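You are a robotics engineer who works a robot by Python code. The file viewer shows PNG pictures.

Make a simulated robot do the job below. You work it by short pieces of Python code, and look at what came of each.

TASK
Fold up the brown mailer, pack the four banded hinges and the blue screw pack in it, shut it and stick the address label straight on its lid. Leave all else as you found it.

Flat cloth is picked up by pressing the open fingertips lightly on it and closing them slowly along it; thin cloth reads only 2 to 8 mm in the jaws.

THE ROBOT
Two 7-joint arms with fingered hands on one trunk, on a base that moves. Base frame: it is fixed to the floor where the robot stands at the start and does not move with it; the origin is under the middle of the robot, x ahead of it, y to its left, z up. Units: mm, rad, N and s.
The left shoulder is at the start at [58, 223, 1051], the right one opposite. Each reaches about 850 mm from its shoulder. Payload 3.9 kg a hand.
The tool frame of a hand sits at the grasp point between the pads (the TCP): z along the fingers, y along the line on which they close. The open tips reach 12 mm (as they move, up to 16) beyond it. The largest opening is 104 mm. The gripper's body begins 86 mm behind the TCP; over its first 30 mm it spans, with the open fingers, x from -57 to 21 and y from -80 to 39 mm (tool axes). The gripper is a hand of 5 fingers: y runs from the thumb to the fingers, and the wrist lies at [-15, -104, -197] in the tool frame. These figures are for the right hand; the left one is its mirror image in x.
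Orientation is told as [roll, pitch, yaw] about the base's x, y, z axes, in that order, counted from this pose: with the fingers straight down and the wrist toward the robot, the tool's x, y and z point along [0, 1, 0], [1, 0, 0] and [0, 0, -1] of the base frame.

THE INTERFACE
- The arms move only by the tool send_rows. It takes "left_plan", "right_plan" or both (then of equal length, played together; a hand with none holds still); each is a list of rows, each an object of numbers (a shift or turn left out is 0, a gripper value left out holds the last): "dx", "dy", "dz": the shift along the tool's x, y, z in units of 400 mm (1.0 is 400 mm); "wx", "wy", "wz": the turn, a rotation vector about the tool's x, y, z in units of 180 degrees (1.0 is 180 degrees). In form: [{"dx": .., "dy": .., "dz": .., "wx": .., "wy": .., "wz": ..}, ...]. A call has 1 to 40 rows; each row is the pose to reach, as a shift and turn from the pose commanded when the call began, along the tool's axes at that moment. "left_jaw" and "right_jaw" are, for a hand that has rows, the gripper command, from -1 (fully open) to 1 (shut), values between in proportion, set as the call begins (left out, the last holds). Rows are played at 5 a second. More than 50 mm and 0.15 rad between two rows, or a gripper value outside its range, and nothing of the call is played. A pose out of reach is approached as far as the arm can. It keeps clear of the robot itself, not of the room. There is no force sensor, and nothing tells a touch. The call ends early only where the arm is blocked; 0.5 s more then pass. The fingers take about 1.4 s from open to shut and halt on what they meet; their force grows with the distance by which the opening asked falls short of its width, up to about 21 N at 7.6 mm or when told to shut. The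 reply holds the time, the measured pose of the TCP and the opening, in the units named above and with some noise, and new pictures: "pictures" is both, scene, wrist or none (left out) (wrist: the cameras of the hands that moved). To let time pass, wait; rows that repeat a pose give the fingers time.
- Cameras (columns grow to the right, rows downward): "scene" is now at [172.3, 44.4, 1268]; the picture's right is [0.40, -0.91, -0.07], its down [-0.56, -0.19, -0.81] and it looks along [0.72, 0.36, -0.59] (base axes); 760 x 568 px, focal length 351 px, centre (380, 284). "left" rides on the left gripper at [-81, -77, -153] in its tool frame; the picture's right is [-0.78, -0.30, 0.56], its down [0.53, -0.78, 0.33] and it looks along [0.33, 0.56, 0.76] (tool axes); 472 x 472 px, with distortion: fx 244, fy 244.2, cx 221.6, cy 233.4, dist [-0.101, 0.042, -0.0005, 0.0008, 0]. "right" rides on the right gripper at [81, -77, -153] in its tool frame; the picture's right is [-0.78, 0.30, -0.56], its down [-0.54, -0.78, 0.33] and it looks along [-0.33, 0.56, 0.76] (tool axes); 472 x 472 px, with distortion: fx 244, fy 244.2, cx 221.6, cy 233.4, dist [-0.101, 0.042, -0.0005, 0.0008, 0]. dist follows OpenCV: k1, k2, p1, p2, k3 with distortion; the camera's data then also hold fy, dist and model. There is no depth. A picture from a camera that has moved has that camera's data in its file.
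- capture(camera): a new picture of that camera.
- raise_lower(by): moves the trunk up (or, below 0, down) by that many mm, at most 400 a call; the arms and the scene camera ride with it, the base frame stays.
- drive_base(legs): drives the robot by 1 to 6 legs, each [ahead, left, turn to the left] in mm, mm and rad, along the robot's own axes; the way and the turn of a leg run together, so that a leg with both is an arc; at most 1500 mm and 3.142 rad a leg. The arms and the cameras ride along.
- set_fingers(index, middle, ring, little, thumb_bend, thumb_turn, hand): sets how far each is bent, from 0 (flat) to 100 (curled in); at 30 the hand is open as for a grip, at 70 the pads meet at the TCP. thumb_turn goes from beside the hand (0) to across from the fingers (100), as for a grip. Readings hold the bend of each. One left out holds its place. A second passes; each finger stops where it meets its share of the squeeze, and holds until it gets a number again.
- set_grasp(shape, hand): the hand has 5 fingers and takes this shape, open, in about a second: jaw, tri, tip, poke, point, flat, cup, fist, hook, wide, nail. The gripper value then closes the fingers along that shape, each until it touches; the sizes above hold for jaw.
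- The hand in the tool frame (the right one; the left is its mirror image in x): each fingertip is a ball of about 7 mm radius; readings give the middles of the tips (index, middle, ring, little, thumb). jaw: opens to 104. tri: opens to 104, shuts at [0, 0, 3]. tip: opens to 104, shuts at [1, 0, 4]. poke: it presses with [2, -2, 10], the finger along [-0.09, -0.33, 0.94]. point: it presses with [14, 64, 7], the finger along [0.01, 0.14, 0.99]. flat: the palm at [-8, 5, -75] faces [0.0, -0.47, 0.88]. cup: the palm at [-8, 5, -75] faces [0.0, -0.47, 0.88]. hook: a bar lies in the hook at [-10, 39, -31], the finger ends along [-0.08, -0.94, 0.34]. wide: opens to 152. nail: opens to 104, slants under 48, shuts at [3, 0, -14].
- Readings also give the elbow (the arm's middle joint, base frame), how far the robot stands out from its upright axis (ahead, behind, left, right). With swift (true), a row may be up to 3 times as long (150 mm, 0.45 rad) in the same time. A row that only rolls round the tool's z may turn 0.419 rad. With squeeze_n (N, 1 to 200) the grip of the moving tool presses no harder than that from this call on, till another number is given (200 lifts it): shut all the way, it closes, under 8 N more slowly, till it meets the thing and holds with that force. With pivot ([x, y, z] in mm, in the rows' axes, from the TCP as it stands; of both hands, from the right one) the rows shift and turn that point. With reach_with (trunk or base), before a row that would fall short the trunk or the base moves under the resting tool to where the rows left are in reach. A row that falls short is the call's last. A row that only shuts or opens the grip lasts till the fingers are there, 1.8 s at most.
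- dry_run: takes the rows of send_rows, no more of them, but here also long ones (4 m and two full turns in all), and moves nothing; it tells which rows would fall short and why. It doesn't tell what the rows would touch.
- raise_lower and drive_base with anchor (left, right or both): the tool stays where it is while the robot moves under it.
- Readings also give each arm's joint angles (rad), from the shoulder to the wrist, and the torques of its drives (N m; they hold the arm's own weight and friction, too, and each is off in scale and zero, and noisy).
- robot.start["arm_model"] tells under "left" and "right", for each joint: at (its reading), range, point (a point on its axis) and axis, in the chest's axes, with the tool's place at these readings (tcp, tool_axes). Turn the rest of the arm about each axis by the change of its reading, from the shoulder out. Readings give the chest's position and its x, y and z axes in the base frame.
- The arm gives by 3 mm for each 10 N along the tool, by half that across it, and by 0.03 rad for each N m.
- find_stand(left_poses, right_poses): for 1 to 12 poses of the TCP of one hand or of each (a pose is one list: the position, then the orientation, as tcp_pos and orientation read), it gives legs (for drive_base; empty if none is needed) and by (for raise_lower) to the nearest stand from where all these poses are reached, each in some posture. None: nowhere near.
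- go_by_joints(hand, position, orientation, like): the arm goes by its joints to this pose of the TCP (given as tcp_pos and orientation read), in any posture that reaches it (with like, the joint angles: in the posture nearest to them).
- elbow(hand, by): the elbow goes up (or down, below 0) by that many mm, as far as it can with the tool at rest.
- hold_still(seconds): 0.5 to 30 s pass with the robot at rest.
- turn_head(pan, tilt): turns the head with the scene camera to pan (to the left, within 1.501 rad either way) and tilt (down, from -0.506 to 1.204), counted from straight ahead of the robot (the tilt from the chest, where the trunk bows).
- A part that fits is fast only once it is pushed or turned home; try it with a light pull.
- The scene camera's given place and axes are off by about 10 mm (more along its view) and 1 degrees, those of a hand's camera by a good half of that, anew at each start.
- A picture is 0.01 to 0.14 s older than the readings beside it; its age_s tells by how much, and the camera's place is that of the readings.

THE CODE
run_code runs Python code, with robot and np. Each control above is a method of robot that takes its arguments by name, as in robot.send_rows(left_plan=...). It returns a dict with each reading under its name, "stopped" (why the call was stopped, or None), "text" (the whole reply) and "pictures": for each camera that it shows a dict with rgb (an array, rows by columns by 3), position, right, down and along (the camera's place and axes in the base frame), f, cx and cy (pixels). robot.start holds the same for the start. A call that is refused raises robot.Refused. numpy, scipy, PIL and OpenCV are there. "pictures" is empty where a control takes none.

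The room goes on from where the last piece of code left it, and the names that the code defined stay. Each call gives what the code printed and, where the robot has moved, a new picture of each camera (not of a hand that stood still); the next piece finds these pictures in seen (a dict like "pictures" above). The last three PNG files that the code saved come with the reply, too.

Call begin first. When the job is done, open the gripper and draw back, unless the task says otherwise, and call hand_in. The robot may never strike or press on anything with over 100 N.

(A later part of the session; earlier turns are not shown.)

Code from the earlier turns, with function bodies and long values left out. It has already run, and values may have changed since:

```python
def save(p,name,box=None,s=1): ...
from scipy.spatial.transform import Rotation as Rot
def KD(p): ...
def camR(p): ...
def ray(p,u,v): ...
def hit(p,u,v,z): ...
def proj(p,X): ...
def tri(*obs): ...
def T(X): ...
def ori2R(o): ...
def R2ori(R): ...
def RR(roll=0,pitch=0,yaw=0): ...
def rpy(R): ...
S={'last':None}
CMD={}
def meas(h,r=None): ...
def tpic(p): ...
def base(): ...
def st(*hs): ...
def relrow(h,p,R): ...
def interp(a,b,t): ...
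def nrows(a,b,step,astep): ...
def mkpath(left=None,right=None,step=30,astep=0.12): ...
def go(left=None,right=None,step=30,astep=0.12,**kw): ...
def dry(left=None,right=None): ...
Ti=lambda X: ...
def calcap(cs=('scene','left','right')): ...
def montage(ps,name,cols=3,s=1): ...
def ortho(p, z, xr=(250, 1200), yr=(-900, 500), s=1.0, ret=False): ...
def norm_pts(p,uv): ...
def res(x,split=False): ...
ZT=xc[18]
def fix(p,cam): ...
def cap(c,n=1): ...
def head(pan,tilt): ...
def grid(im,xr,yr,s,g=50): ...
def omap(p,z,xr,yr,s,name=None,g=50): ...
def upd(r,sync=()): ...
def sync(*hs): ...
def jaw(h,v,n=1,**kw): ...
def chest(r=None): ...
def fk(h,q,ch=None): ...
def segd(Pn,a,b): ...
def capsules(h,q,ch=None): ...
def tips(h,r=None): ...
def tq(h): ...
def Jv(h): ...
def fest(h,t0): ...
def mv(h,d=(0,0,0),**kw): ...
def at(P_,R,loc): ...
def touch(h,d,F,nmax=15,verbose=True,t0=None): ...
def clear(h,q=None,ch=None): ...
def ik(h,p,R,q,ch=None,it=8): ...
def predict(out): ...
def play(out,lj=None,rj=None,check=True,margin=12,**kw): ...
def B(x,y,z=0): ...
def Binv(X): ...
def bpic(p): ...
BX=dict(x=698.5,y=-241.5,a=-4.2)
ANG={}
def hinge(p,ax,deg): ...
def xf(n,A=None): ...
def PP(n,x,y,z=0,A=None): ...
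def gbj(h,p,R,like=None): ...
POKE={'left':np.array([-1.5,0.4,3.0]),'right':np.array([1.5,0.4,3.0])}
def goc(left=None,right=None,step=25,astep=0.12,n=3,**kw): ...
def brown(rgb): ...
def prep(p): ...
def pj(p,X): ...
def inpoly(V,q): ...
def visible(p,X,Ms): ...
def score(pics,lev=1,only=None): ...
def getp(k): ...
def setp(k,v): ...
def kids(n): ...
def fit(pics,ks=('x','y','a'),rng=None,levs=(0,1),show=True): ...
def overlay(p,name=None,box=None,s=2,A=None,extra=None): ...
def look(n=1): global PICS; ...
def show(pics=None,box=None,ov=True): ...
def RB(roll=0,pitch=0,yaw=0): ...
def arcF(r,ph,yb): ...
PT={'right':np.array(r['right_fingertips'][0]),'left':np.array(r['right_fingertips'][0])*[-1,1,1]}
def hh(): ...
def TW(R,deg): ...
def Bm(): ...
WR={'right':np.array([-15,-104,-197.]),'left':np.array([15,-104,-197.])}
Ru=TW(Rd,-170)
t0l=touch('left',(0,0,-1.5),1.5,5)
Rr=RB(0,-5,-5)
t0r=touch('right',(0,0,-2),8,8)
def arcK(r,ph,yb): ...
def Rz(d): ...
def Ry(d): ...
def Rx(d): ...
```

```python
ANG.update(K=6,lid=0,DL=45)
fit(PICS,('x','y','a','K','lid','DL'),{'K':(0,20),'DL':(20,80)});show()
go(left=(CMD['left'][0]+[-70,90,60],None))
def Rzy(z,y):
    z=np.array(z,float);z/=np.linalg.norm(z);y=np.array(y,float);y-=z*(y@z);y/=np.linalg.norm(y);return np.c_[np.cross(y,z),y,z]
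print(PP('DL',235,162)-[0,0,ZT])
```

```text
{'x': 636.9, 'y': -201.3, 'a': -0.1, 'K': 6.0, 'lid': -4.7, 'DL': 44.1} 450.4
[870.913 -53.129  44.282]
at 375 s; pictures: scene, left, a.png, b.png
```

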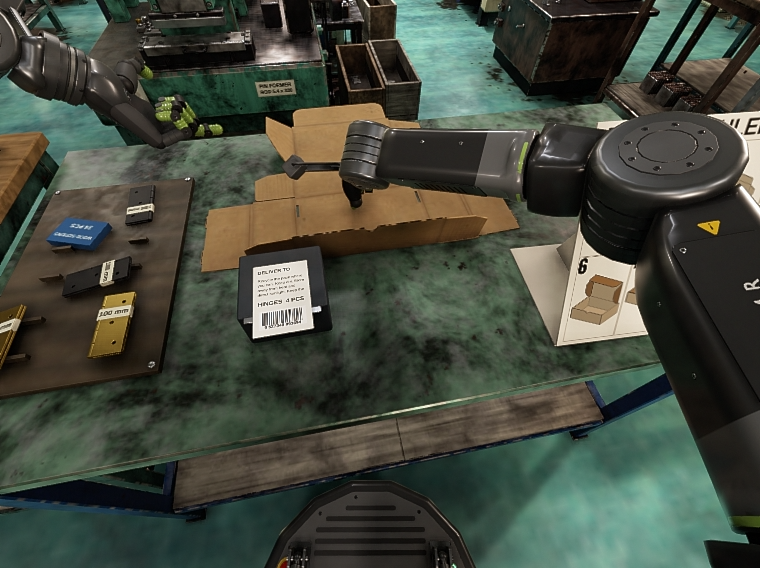

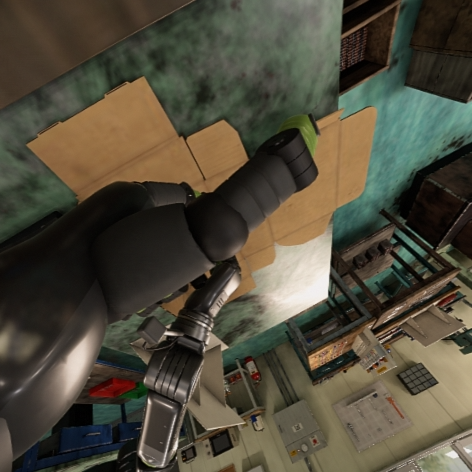

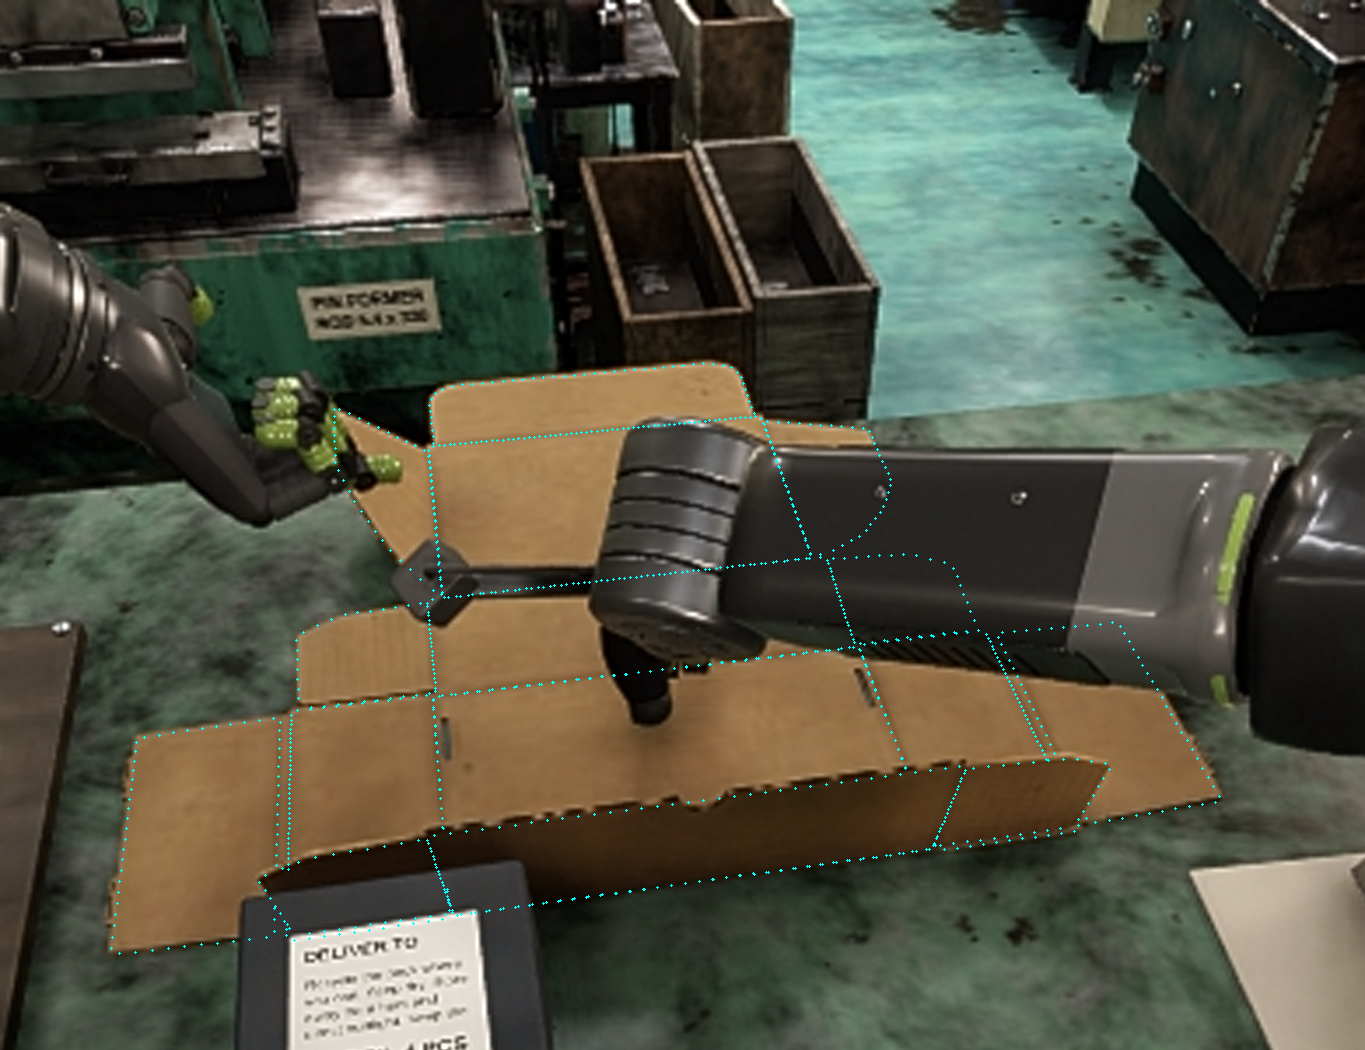

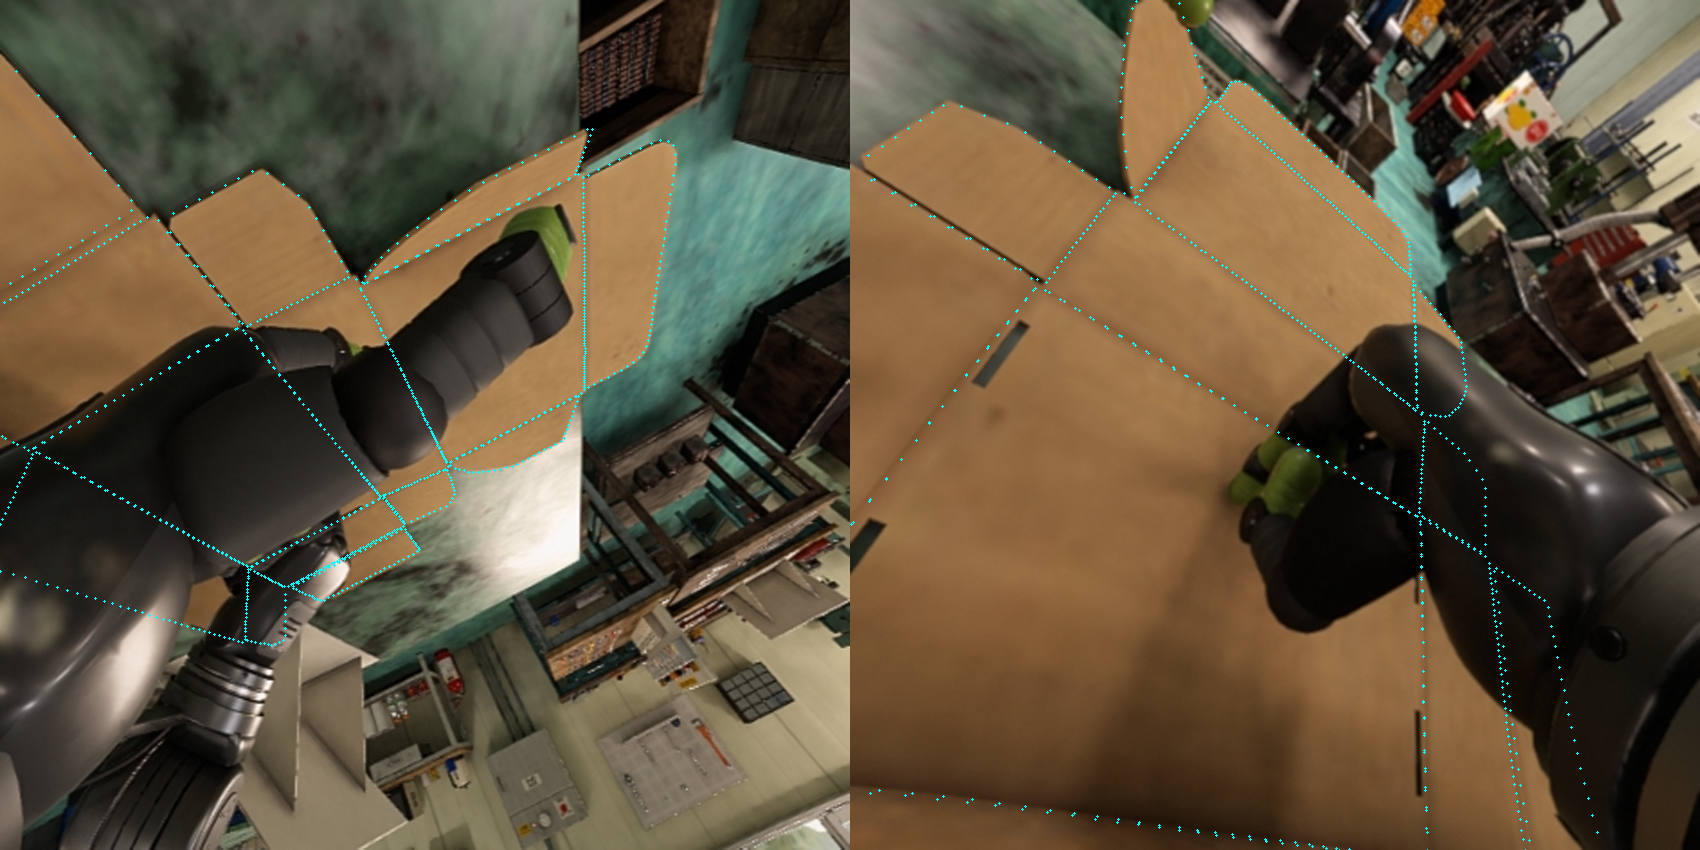

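```python
def flapgrip(A,x=216,y=156,pref=(0.75,-0.42,-0.5)):
    M=xf('DL',A);return PP('DL',x,y,0,A),Rzy2(-M[:3,2],pref)
def Rzy2(y,z):
    y=np.array(y,float);y/=np.linalg.norm(y);z=np.array(z,float);z=z-y*(y@z);z/=np.linalg.norm(z);return np.c_[np.cross(y,z),y,z]
upd(robot.set_grasp(shape='tip',hand='left'))
g,Rg=flapgrip(ANG);print(g,Rg,g+Rg@WR['left'])
jaw('left',0.3,3);print(S['last']['left_fingertips'])
TIPC=np.array([-1,-2,3.])
goc(left=[at(g-Rg[:,2]*75+[0,0,15],Rg,TIPC),at(g-Rg[:,2]*45,Rg,TIPC)],n=4);print(hh())
go(left=at(g,Rg,TIPC),step=8);print(hh(),clear('left'));st('left')
look();show()
```

```text
[852.005 -57.413 838.125] [[-0.655  0.017  0.755]
 [-0.534  0.696 -0.479]
 [-0.534 -0.717 -0.447]] [691.651 -43.497 992.859]
[[-0.1, 25.6, 3.9], [8.3, -4.7, -47.3], [24.8, -7.2, -54.7], [36.5, -8.2, -62.3], [-0.2, -26.4, 3.0]]
38
35 [411  65  29]
left: p=[849.6 -55.3 838.8] rpy=[-50.3  45.8  88.7] err=[ 0.5 -0.2  1.3] rot=[-0.  -0.2  0.3] w=35.2 elbow=[422. 106. 995.]
    q [1.435, 0.218, -1.1, 0.663, 0.66, -1.073, 2.817] bend [56.0, 93.0, 95.0, 96.0, 56.0, 100.0]
  t 384.3 base (array([ 10.801, -98.08 ]), -0.19499999999999995) chest [  24. -101. 1080.] [-197.0, 194.0]
at 384 s; pictures: scene, left, a.png, b.png
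```

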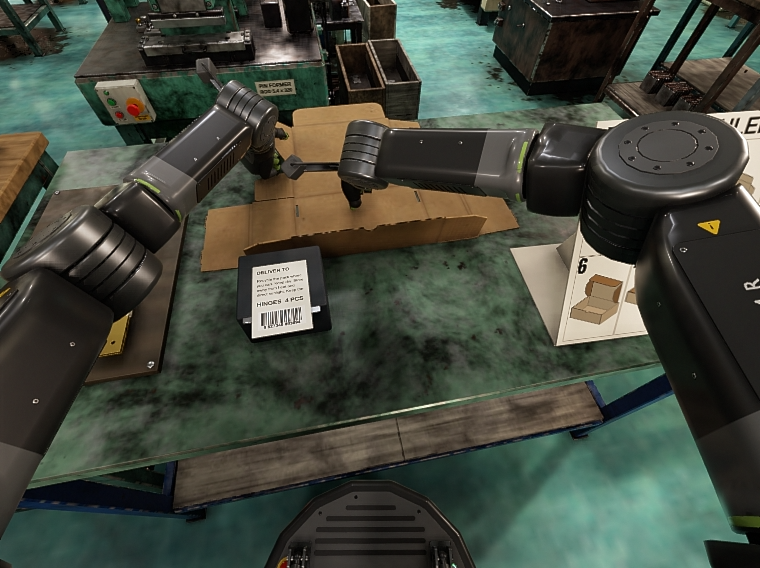

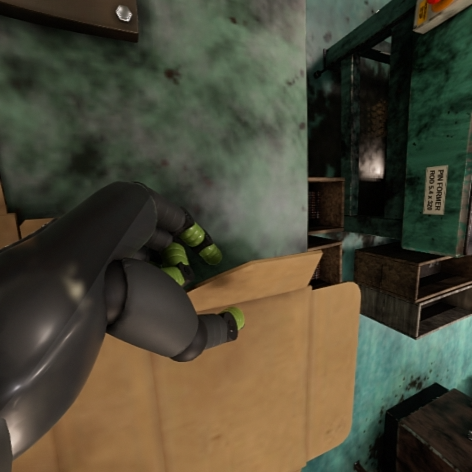

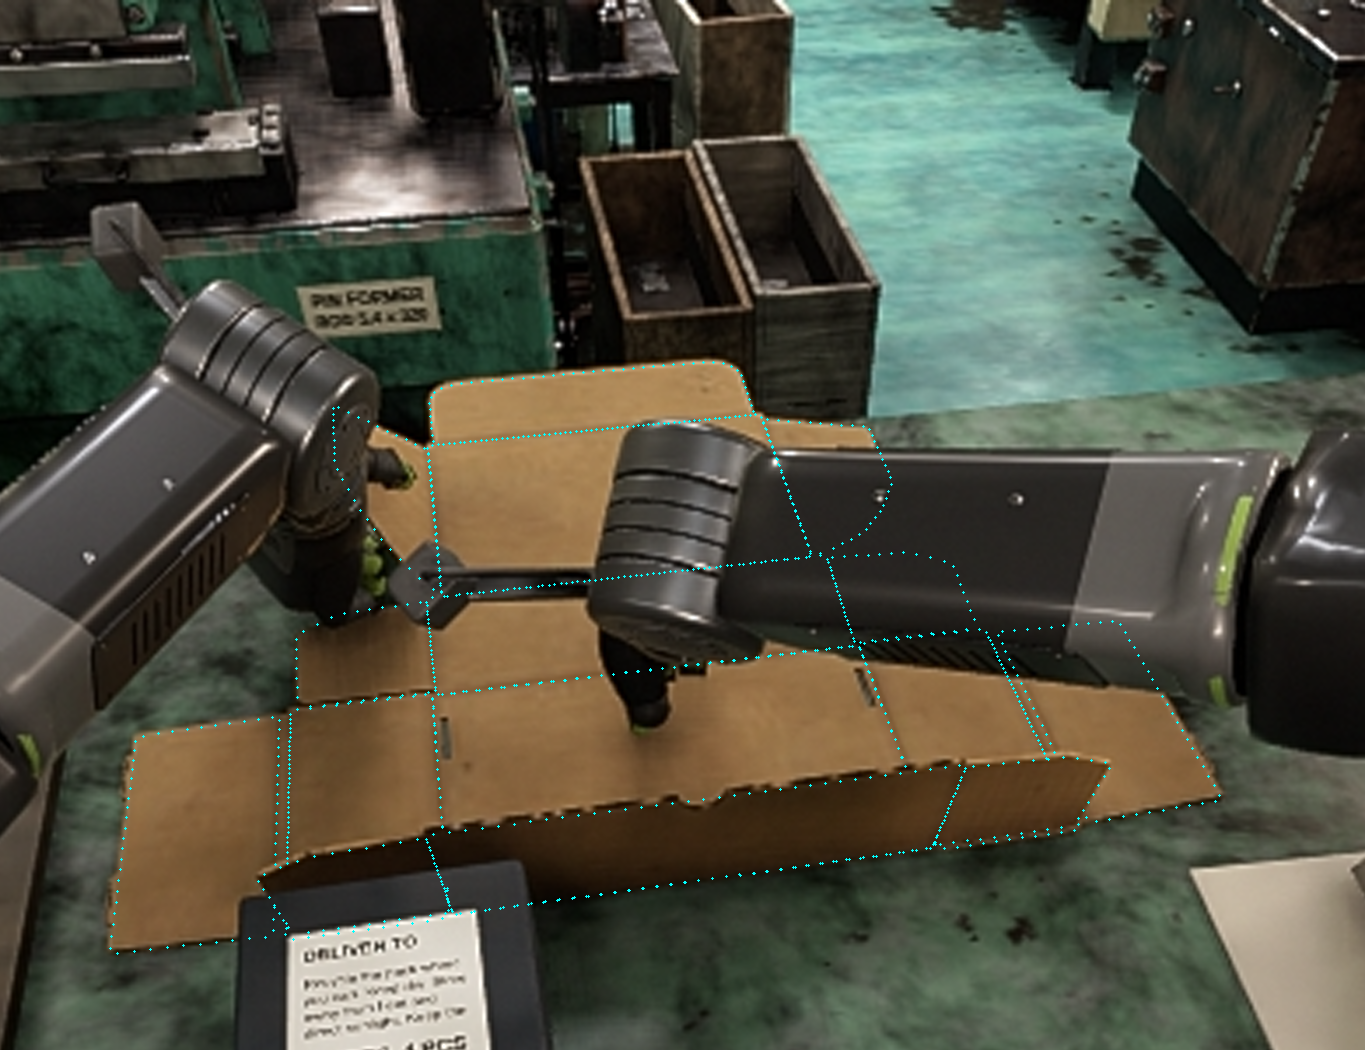

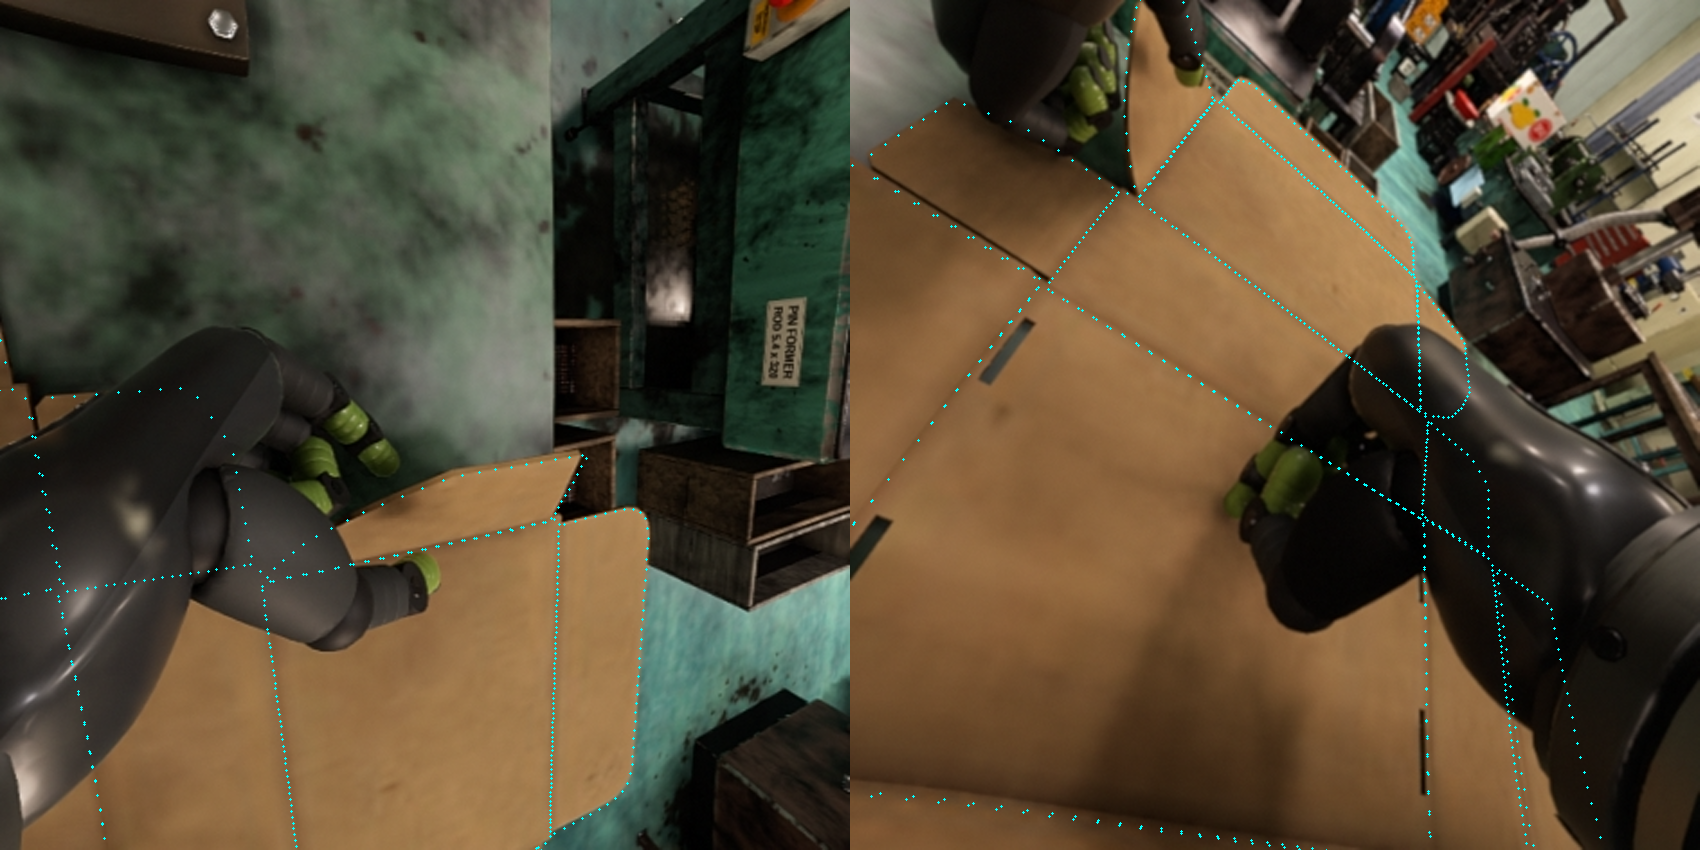

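```python
print(fest('right',t0r),S['last']['right_fingertips'][0],S['last']['right_bend'])
jaw('left',1,3,squeeze_n=20);print(S['last']['left_fingertips'],S['last']['left_width']);t0l=tq('left')
def hhq(ql,qr):
    A=capsules('left',ql);Bq=capsules('right',qr)
    return round(min(segd(a+(b-a)*np.linspace(0,1,8)[:,None],c,d)-r-s for a,b,r in A[2:] for c,d,s in Bq[2:]))
W=[];q=S['last']['left_joint angles']
for K in (15,30,45,60,72,82):
    t=(K-6)/76;A=dict(ANG,K=K,lid=-4+10*min(1,(K-6)/24),DL=44-12*t)
    g,Rg=flapgrip(A,pref=(0.75-0.3*t,-0.42-0.3*t,-0.5));w=at(g,Rg,TIPC);W.append(w)
    for ww in mkpath(left=w)['left'][-1:]: q,e=ik('left',*ww,q,it=30)
    print(K,Binv(g).round(),(w[0]+Rg@WR['left']).round(),hhq(q,S['last']['right_joint angles']),clear('left',q))
for w in W[:3]:
    go(left=w,step=8,astep=0.08);print(fest('left',t0l),fest('right',t0r),hh(),S['last']['left_width'])
look();ANG.update(lid=5,DL=38);fit(PICS,('x','y','a','K','lid','DL'),{'K':(0,70)});show()
```

```text
[-2.74   0.84   5.482] [3.3, -4.9, 1.3] [73.0, 93.0, 95.0, 96.0, 100.0, 100.0]
[[-2.5, 4.5, 3.9], [8.1, -3.7, -57.5], [24.7, -6.0, -64.4], [36.9, -5.8, -69.0], [-1.0, -7.2, 2.4]] 0.0
15 [204. 145.  63.] [ 670.  -13. 1001.] 52 [430  84  42]
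30 [179. 146.  95.] [ 645.   24. 1017.] 68 [452 108  69]
45 [152. 147. 116.] [ 623.   41. 1032.] 76 [460 125  82]
60 [121. 148. 130.] [ 592.   49. 1041.] 71 [458 121  90]
72 [ 95. 149. 135.] [ 560.   49. 1037.] 63 [450 103  92]
82 [ 72. 150. 135.] [ 529.   49. 1025.] 58 [429  83  88]
[ 0.124  1.615 -1.096] [-2.023  0.717  5.762] 51 0.0
[-1.68   1.765 -2.699] [-2.59   0.644  6.486] 66 0.0
[-1.523  2.823 -3.946] [-2.08   0.304  7.891] 75 0.0
{'x': 636.1, 'y': -201.7, 'a': 2.3, 'K': 41.7, 'lid': 2.5, 'DL': 35.1} 422.2
at 392 s; pictures: scene, left, a.png, b.png
```

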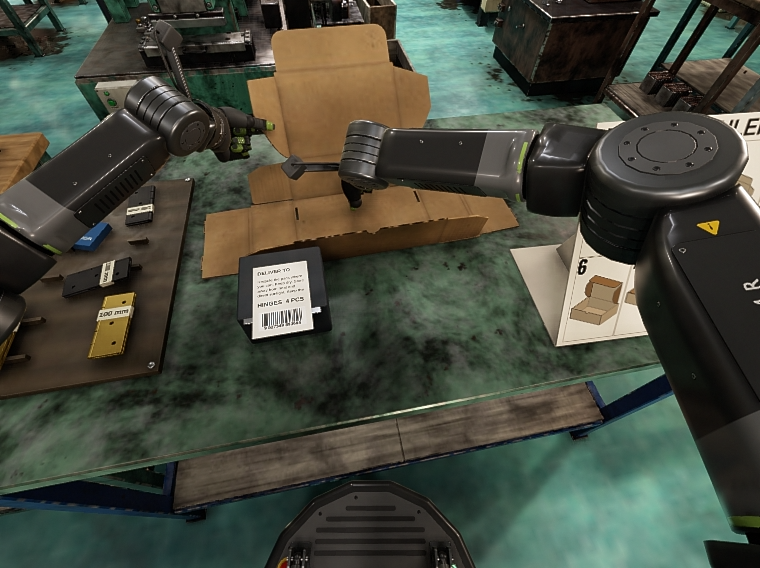

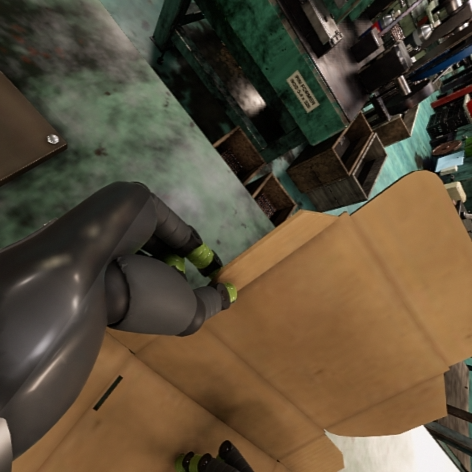

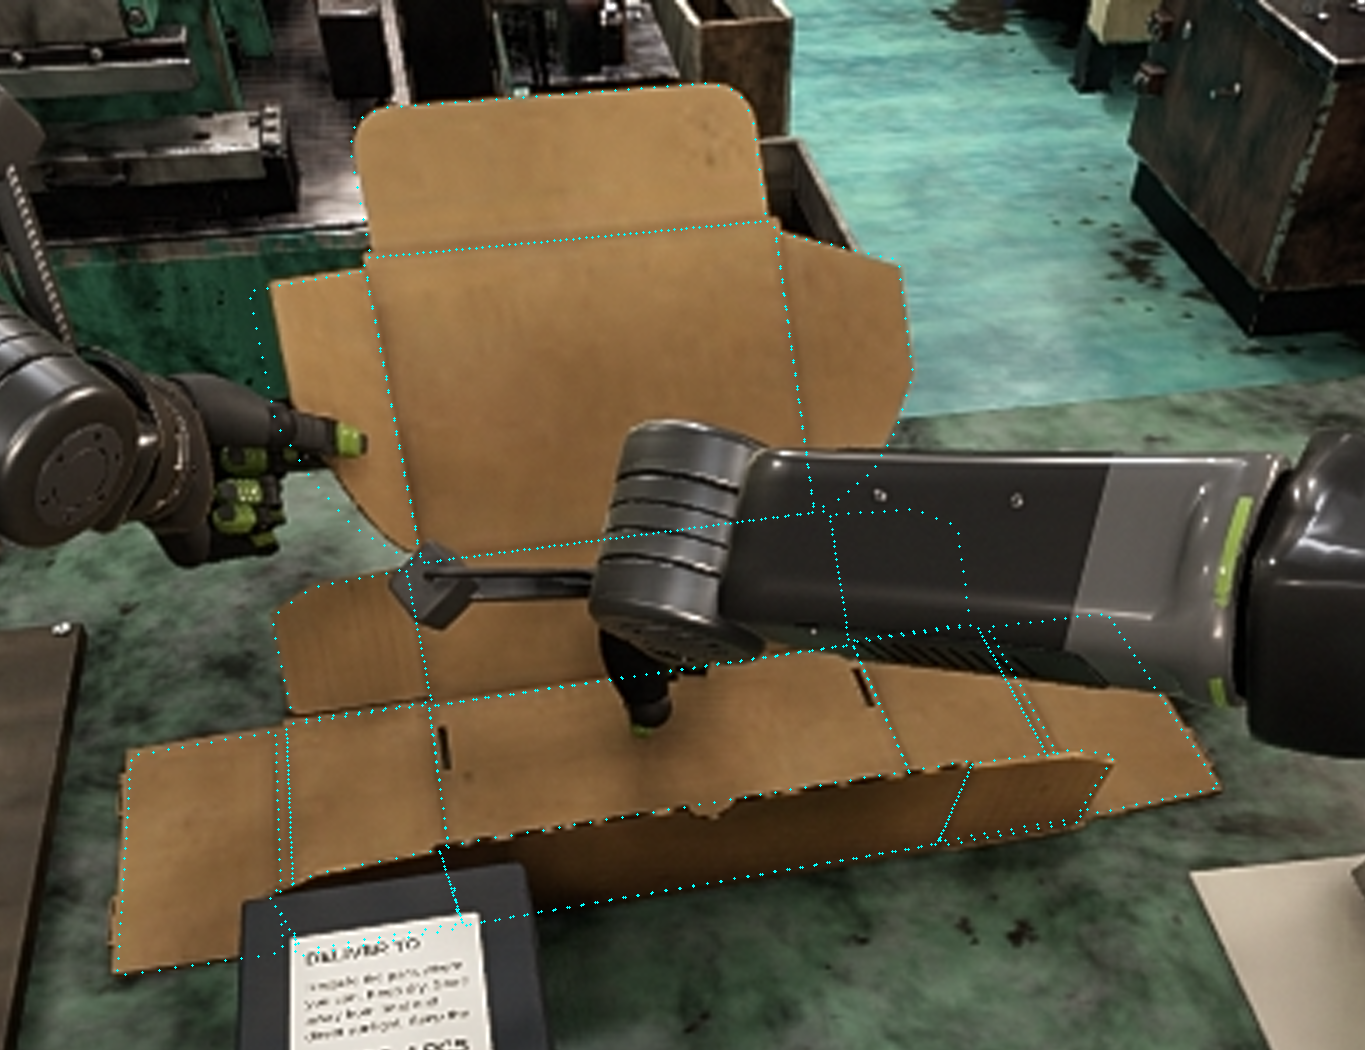

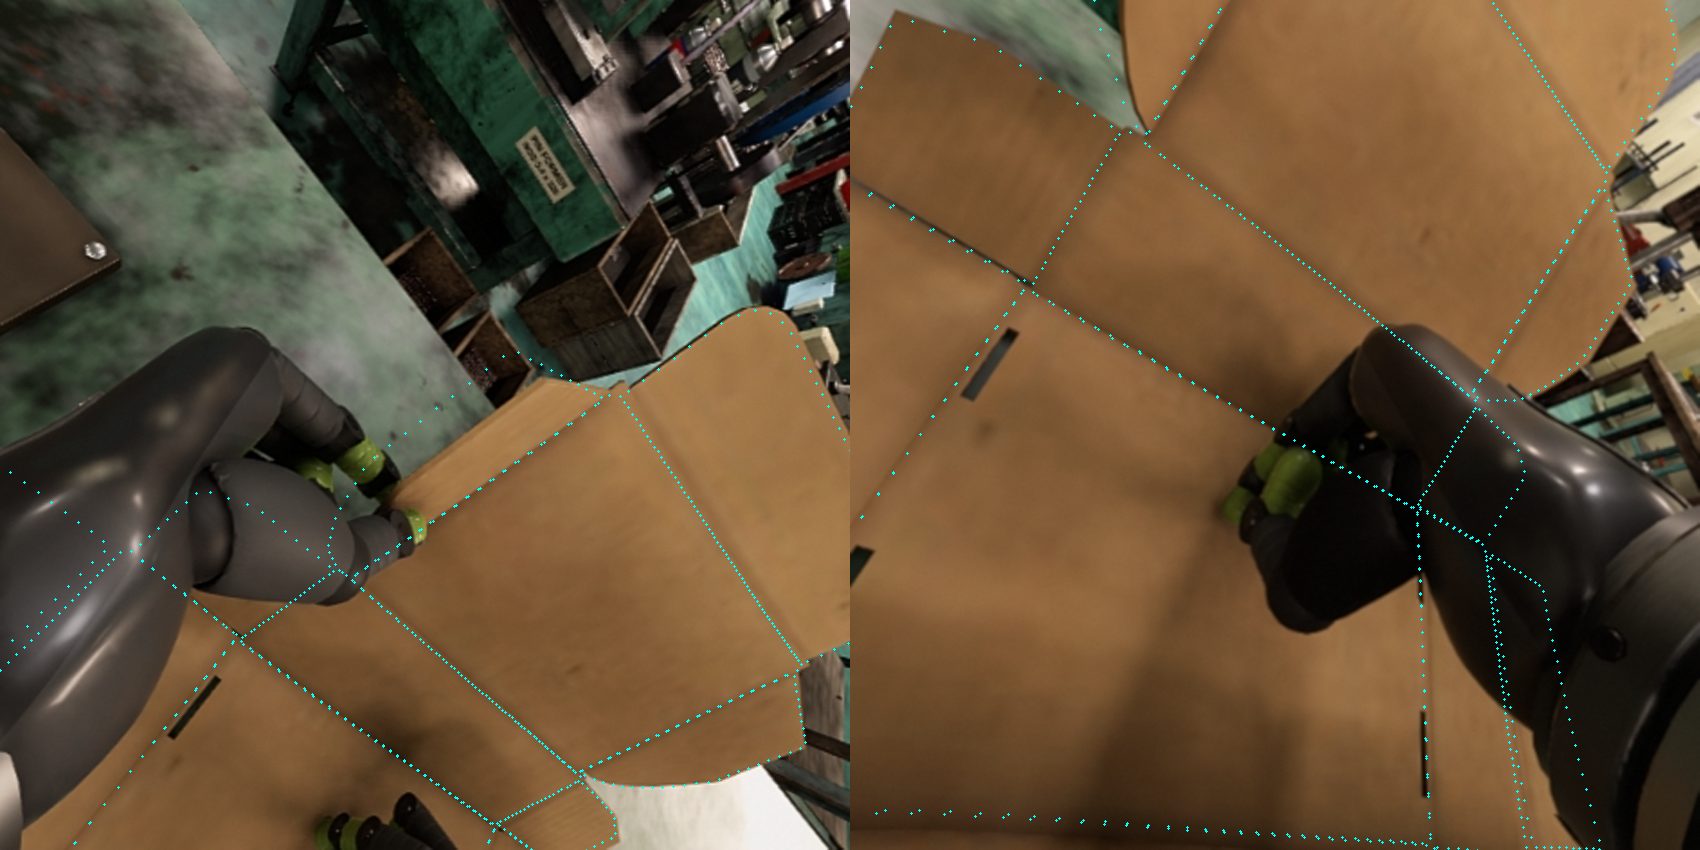

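```python
mv('right',(1,0,-2.5));print(fest('right',t0r))
fit(PICS,('DL',),{'DL':(30,70)})
A0=dict(ANG);print(PP('DL',216,156),meas('left')[0]+meas('left')[1]@TIPC)
off=CMD['left'][0]+CMD['left'][1]@TIPC-PP('DL',216,156)
for K in (55,67,78):
    t=(K-6)/76;A=dict(ANG,K=K,lid=5,DL=A0['DL']-4)
    g,Rg=flapgrip(A,pref=(0.75-0.3*t,-0.42-0.3*t,-0.5));_,Rg=flapgrip(dict(A,DL=40),pref=(0.75-0.3*t,-0.42-0.3*t,-0.5))
    go(left=at(g+off,Rg,TIPC),step=8,astep=0.08);print(fest('left',t0l),fest('right',t0r),hh())
look();ANG.update(lid=7);fit(PICS,('x','y','a','K','lid','DL'),{'K':(50,95),'DL':(20,80)});show()
```

```text
[-2.361 -0.586  9.005]
{'DL': 48.7} 432.3
[788.557 -53.794 913.307] [790.67  -55.201 916.261]
[-2.26   2.414 -3.842] [-0.691  1.387  7.032] 55
[-3.504  3.084 -0.916] [-4.185  0.978  7.552] 43
[-2.161  2.447  0.541] [-3.614  0.959  7.686] 34
{'x': 633.6, 'y': -201.2, 'a': 2.8, 'K': 74.3, 'lid': 2.2, 'DL': 50.8} 345.9
at 397 s; pictures: scene, left, a.png, b.png
```

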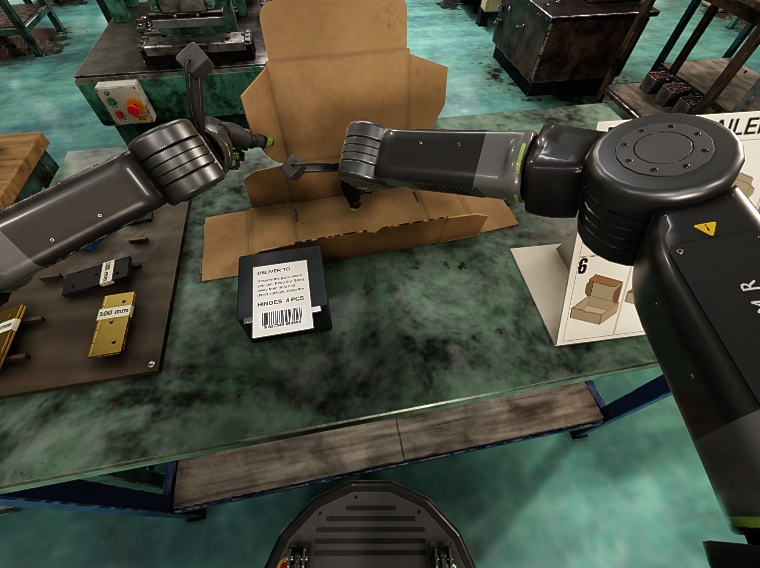

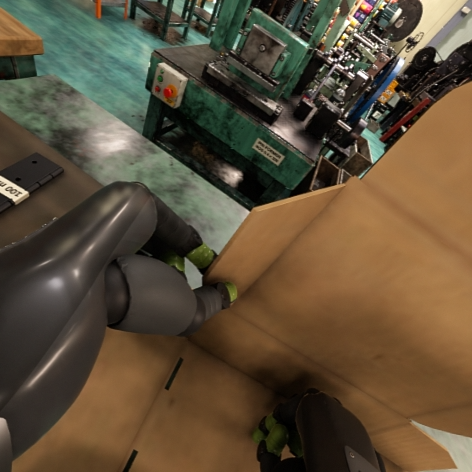

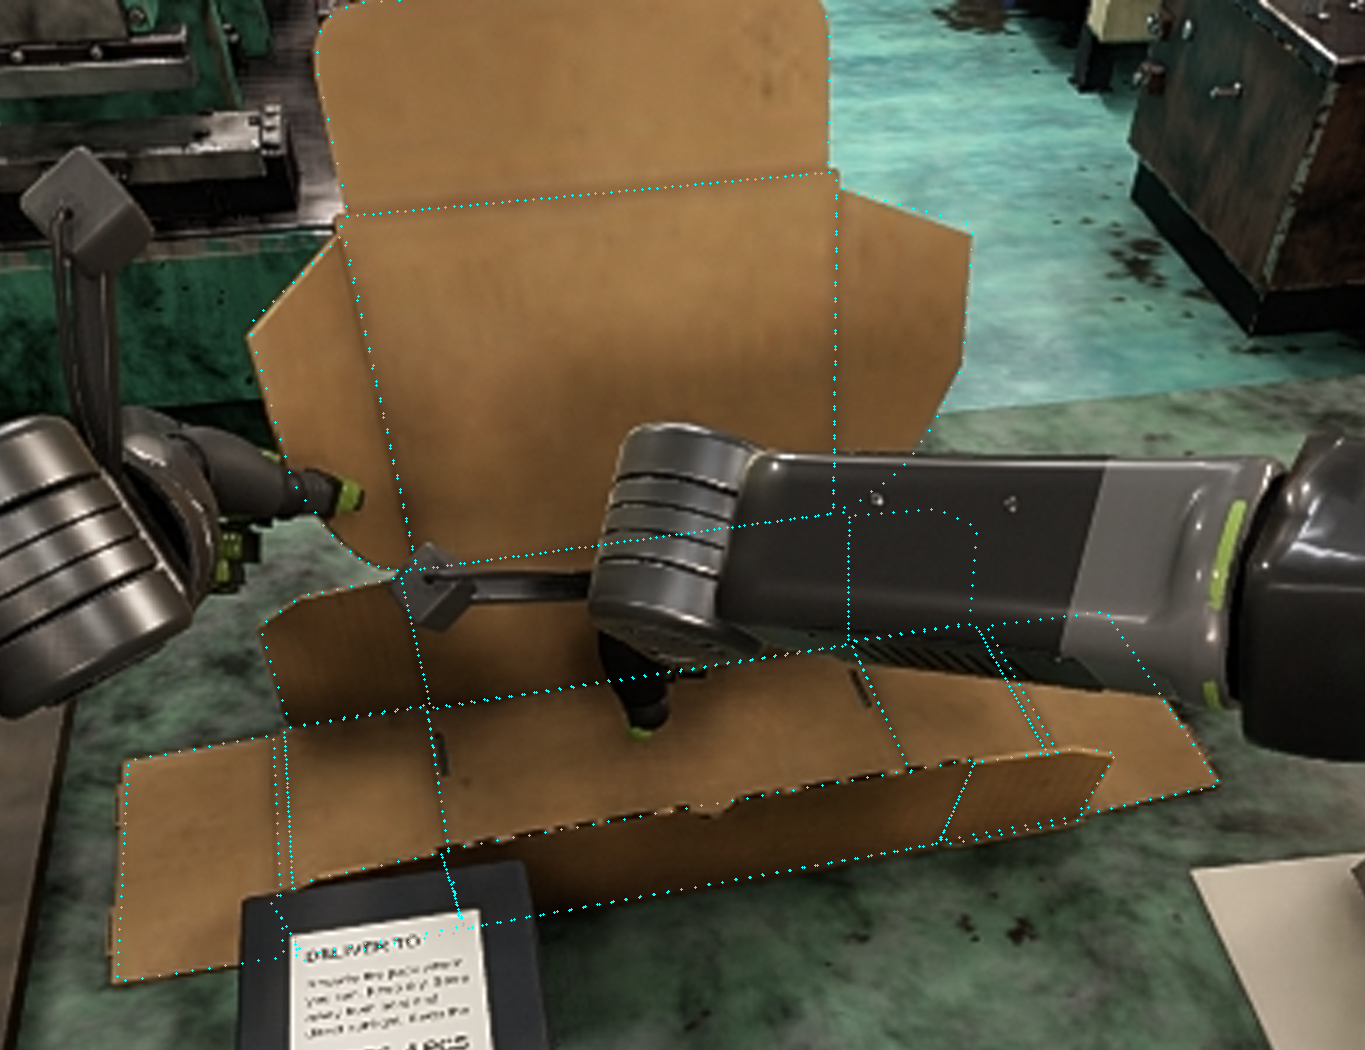

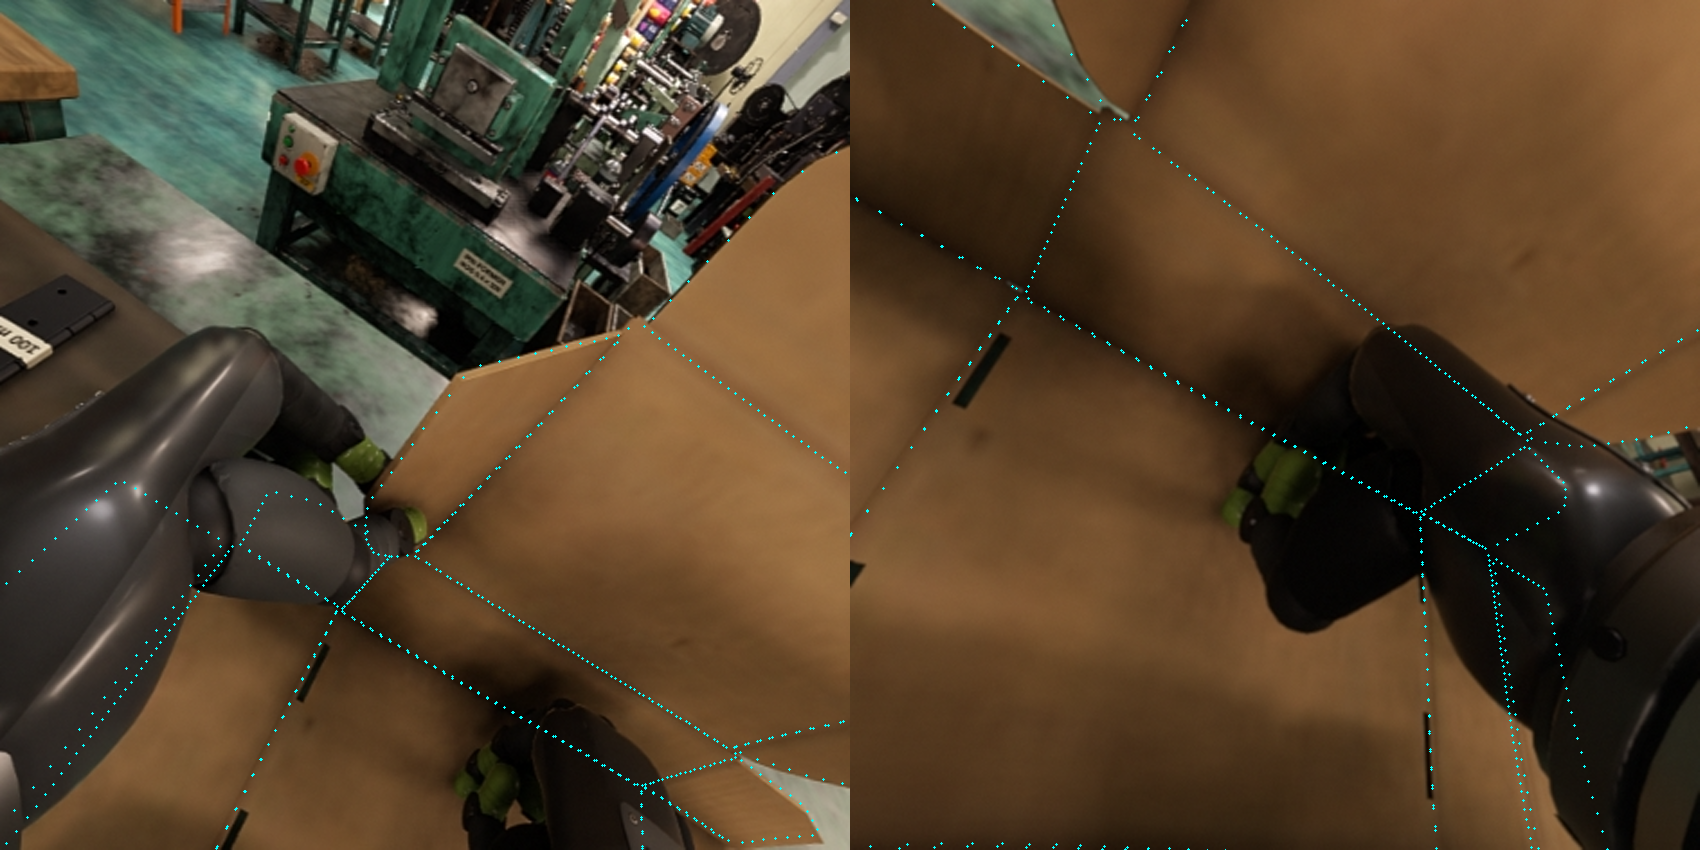

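```python
def gripK(K,lid=3,DL=50):
    t=(min(K,85)-6)/76;A=dict(ANG,K=K,lid=lid,DL=DL)
    g,_=flapgrip(A);_,Rg=flapgrip(dict(A,DL=40,K=min(K,85)),pref=(0.75-0.3*t,-0.42-0.3*t,-0.5));return at(g+off,Rg,TIPC)
off=np.zeros(3);off=CMD['left'][0]+CMD['left'][1]@TIPC-PP('DL',216,156);print(off)
go(left=[gripK(62,1),gripK(50,-1)],step=10,astep=0.1);print(fest('left',t0l))
Rr=RB(0,-13,-8)
go(right=(CMD['right'][0]+[0,0,20],None),step=10);goc(right=at(B(-10,-10,25),Rr,POKE['right']),step=15);go(right=at(B(-10,-10,15),Rr,POKE['right']),step=5)
t0r=touch('right',(0,0,-2),10,9);print(clear('right'),hh(),S['last']['right_fingertips'][0])
look();fit(PICS,('x','y','a','K','lid','DL','F'),{'K':(35,65)});show()
```

```text
[-4.368  1.146 -0.244]
[-4.29   4.63   1.614]
  [ 622.867 -213.09   814.277] [812.8 860.7 867.3 874.1 854.5] [-0.3 -0.3  0.4]
  [ 622.867 -213.09   812.277] [811.9 859.8 866.3 873.1 853.6] [0.6 0.5 1.5]
  [ 622.867 -213.09   810.277] [810.4 858.8 865.3 872.1 852.6] [-0.5 -1.2  4.7]
  [ 622.867 -213.09   808.277] [810.4 858.5 865.1 871.8 852.4] [ 0.8 -0.6  5.5]
  [ 622.867 -213.09   806.277] [809.5 857.6 864.1 870.8 851.5] [-3.3 -1.6 10.6]
[38 35 55] 109 [1.8, -1.1, 2.6]
{'x': 629.1, 'y': -201.2, 'a': 2.2, 'K': 49.8, 'lid': 3.2, 'DL': 56.8, 'F': 79.5} 484.6
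at 406 s; pictures: scene, right, left, a.png, b.png
```

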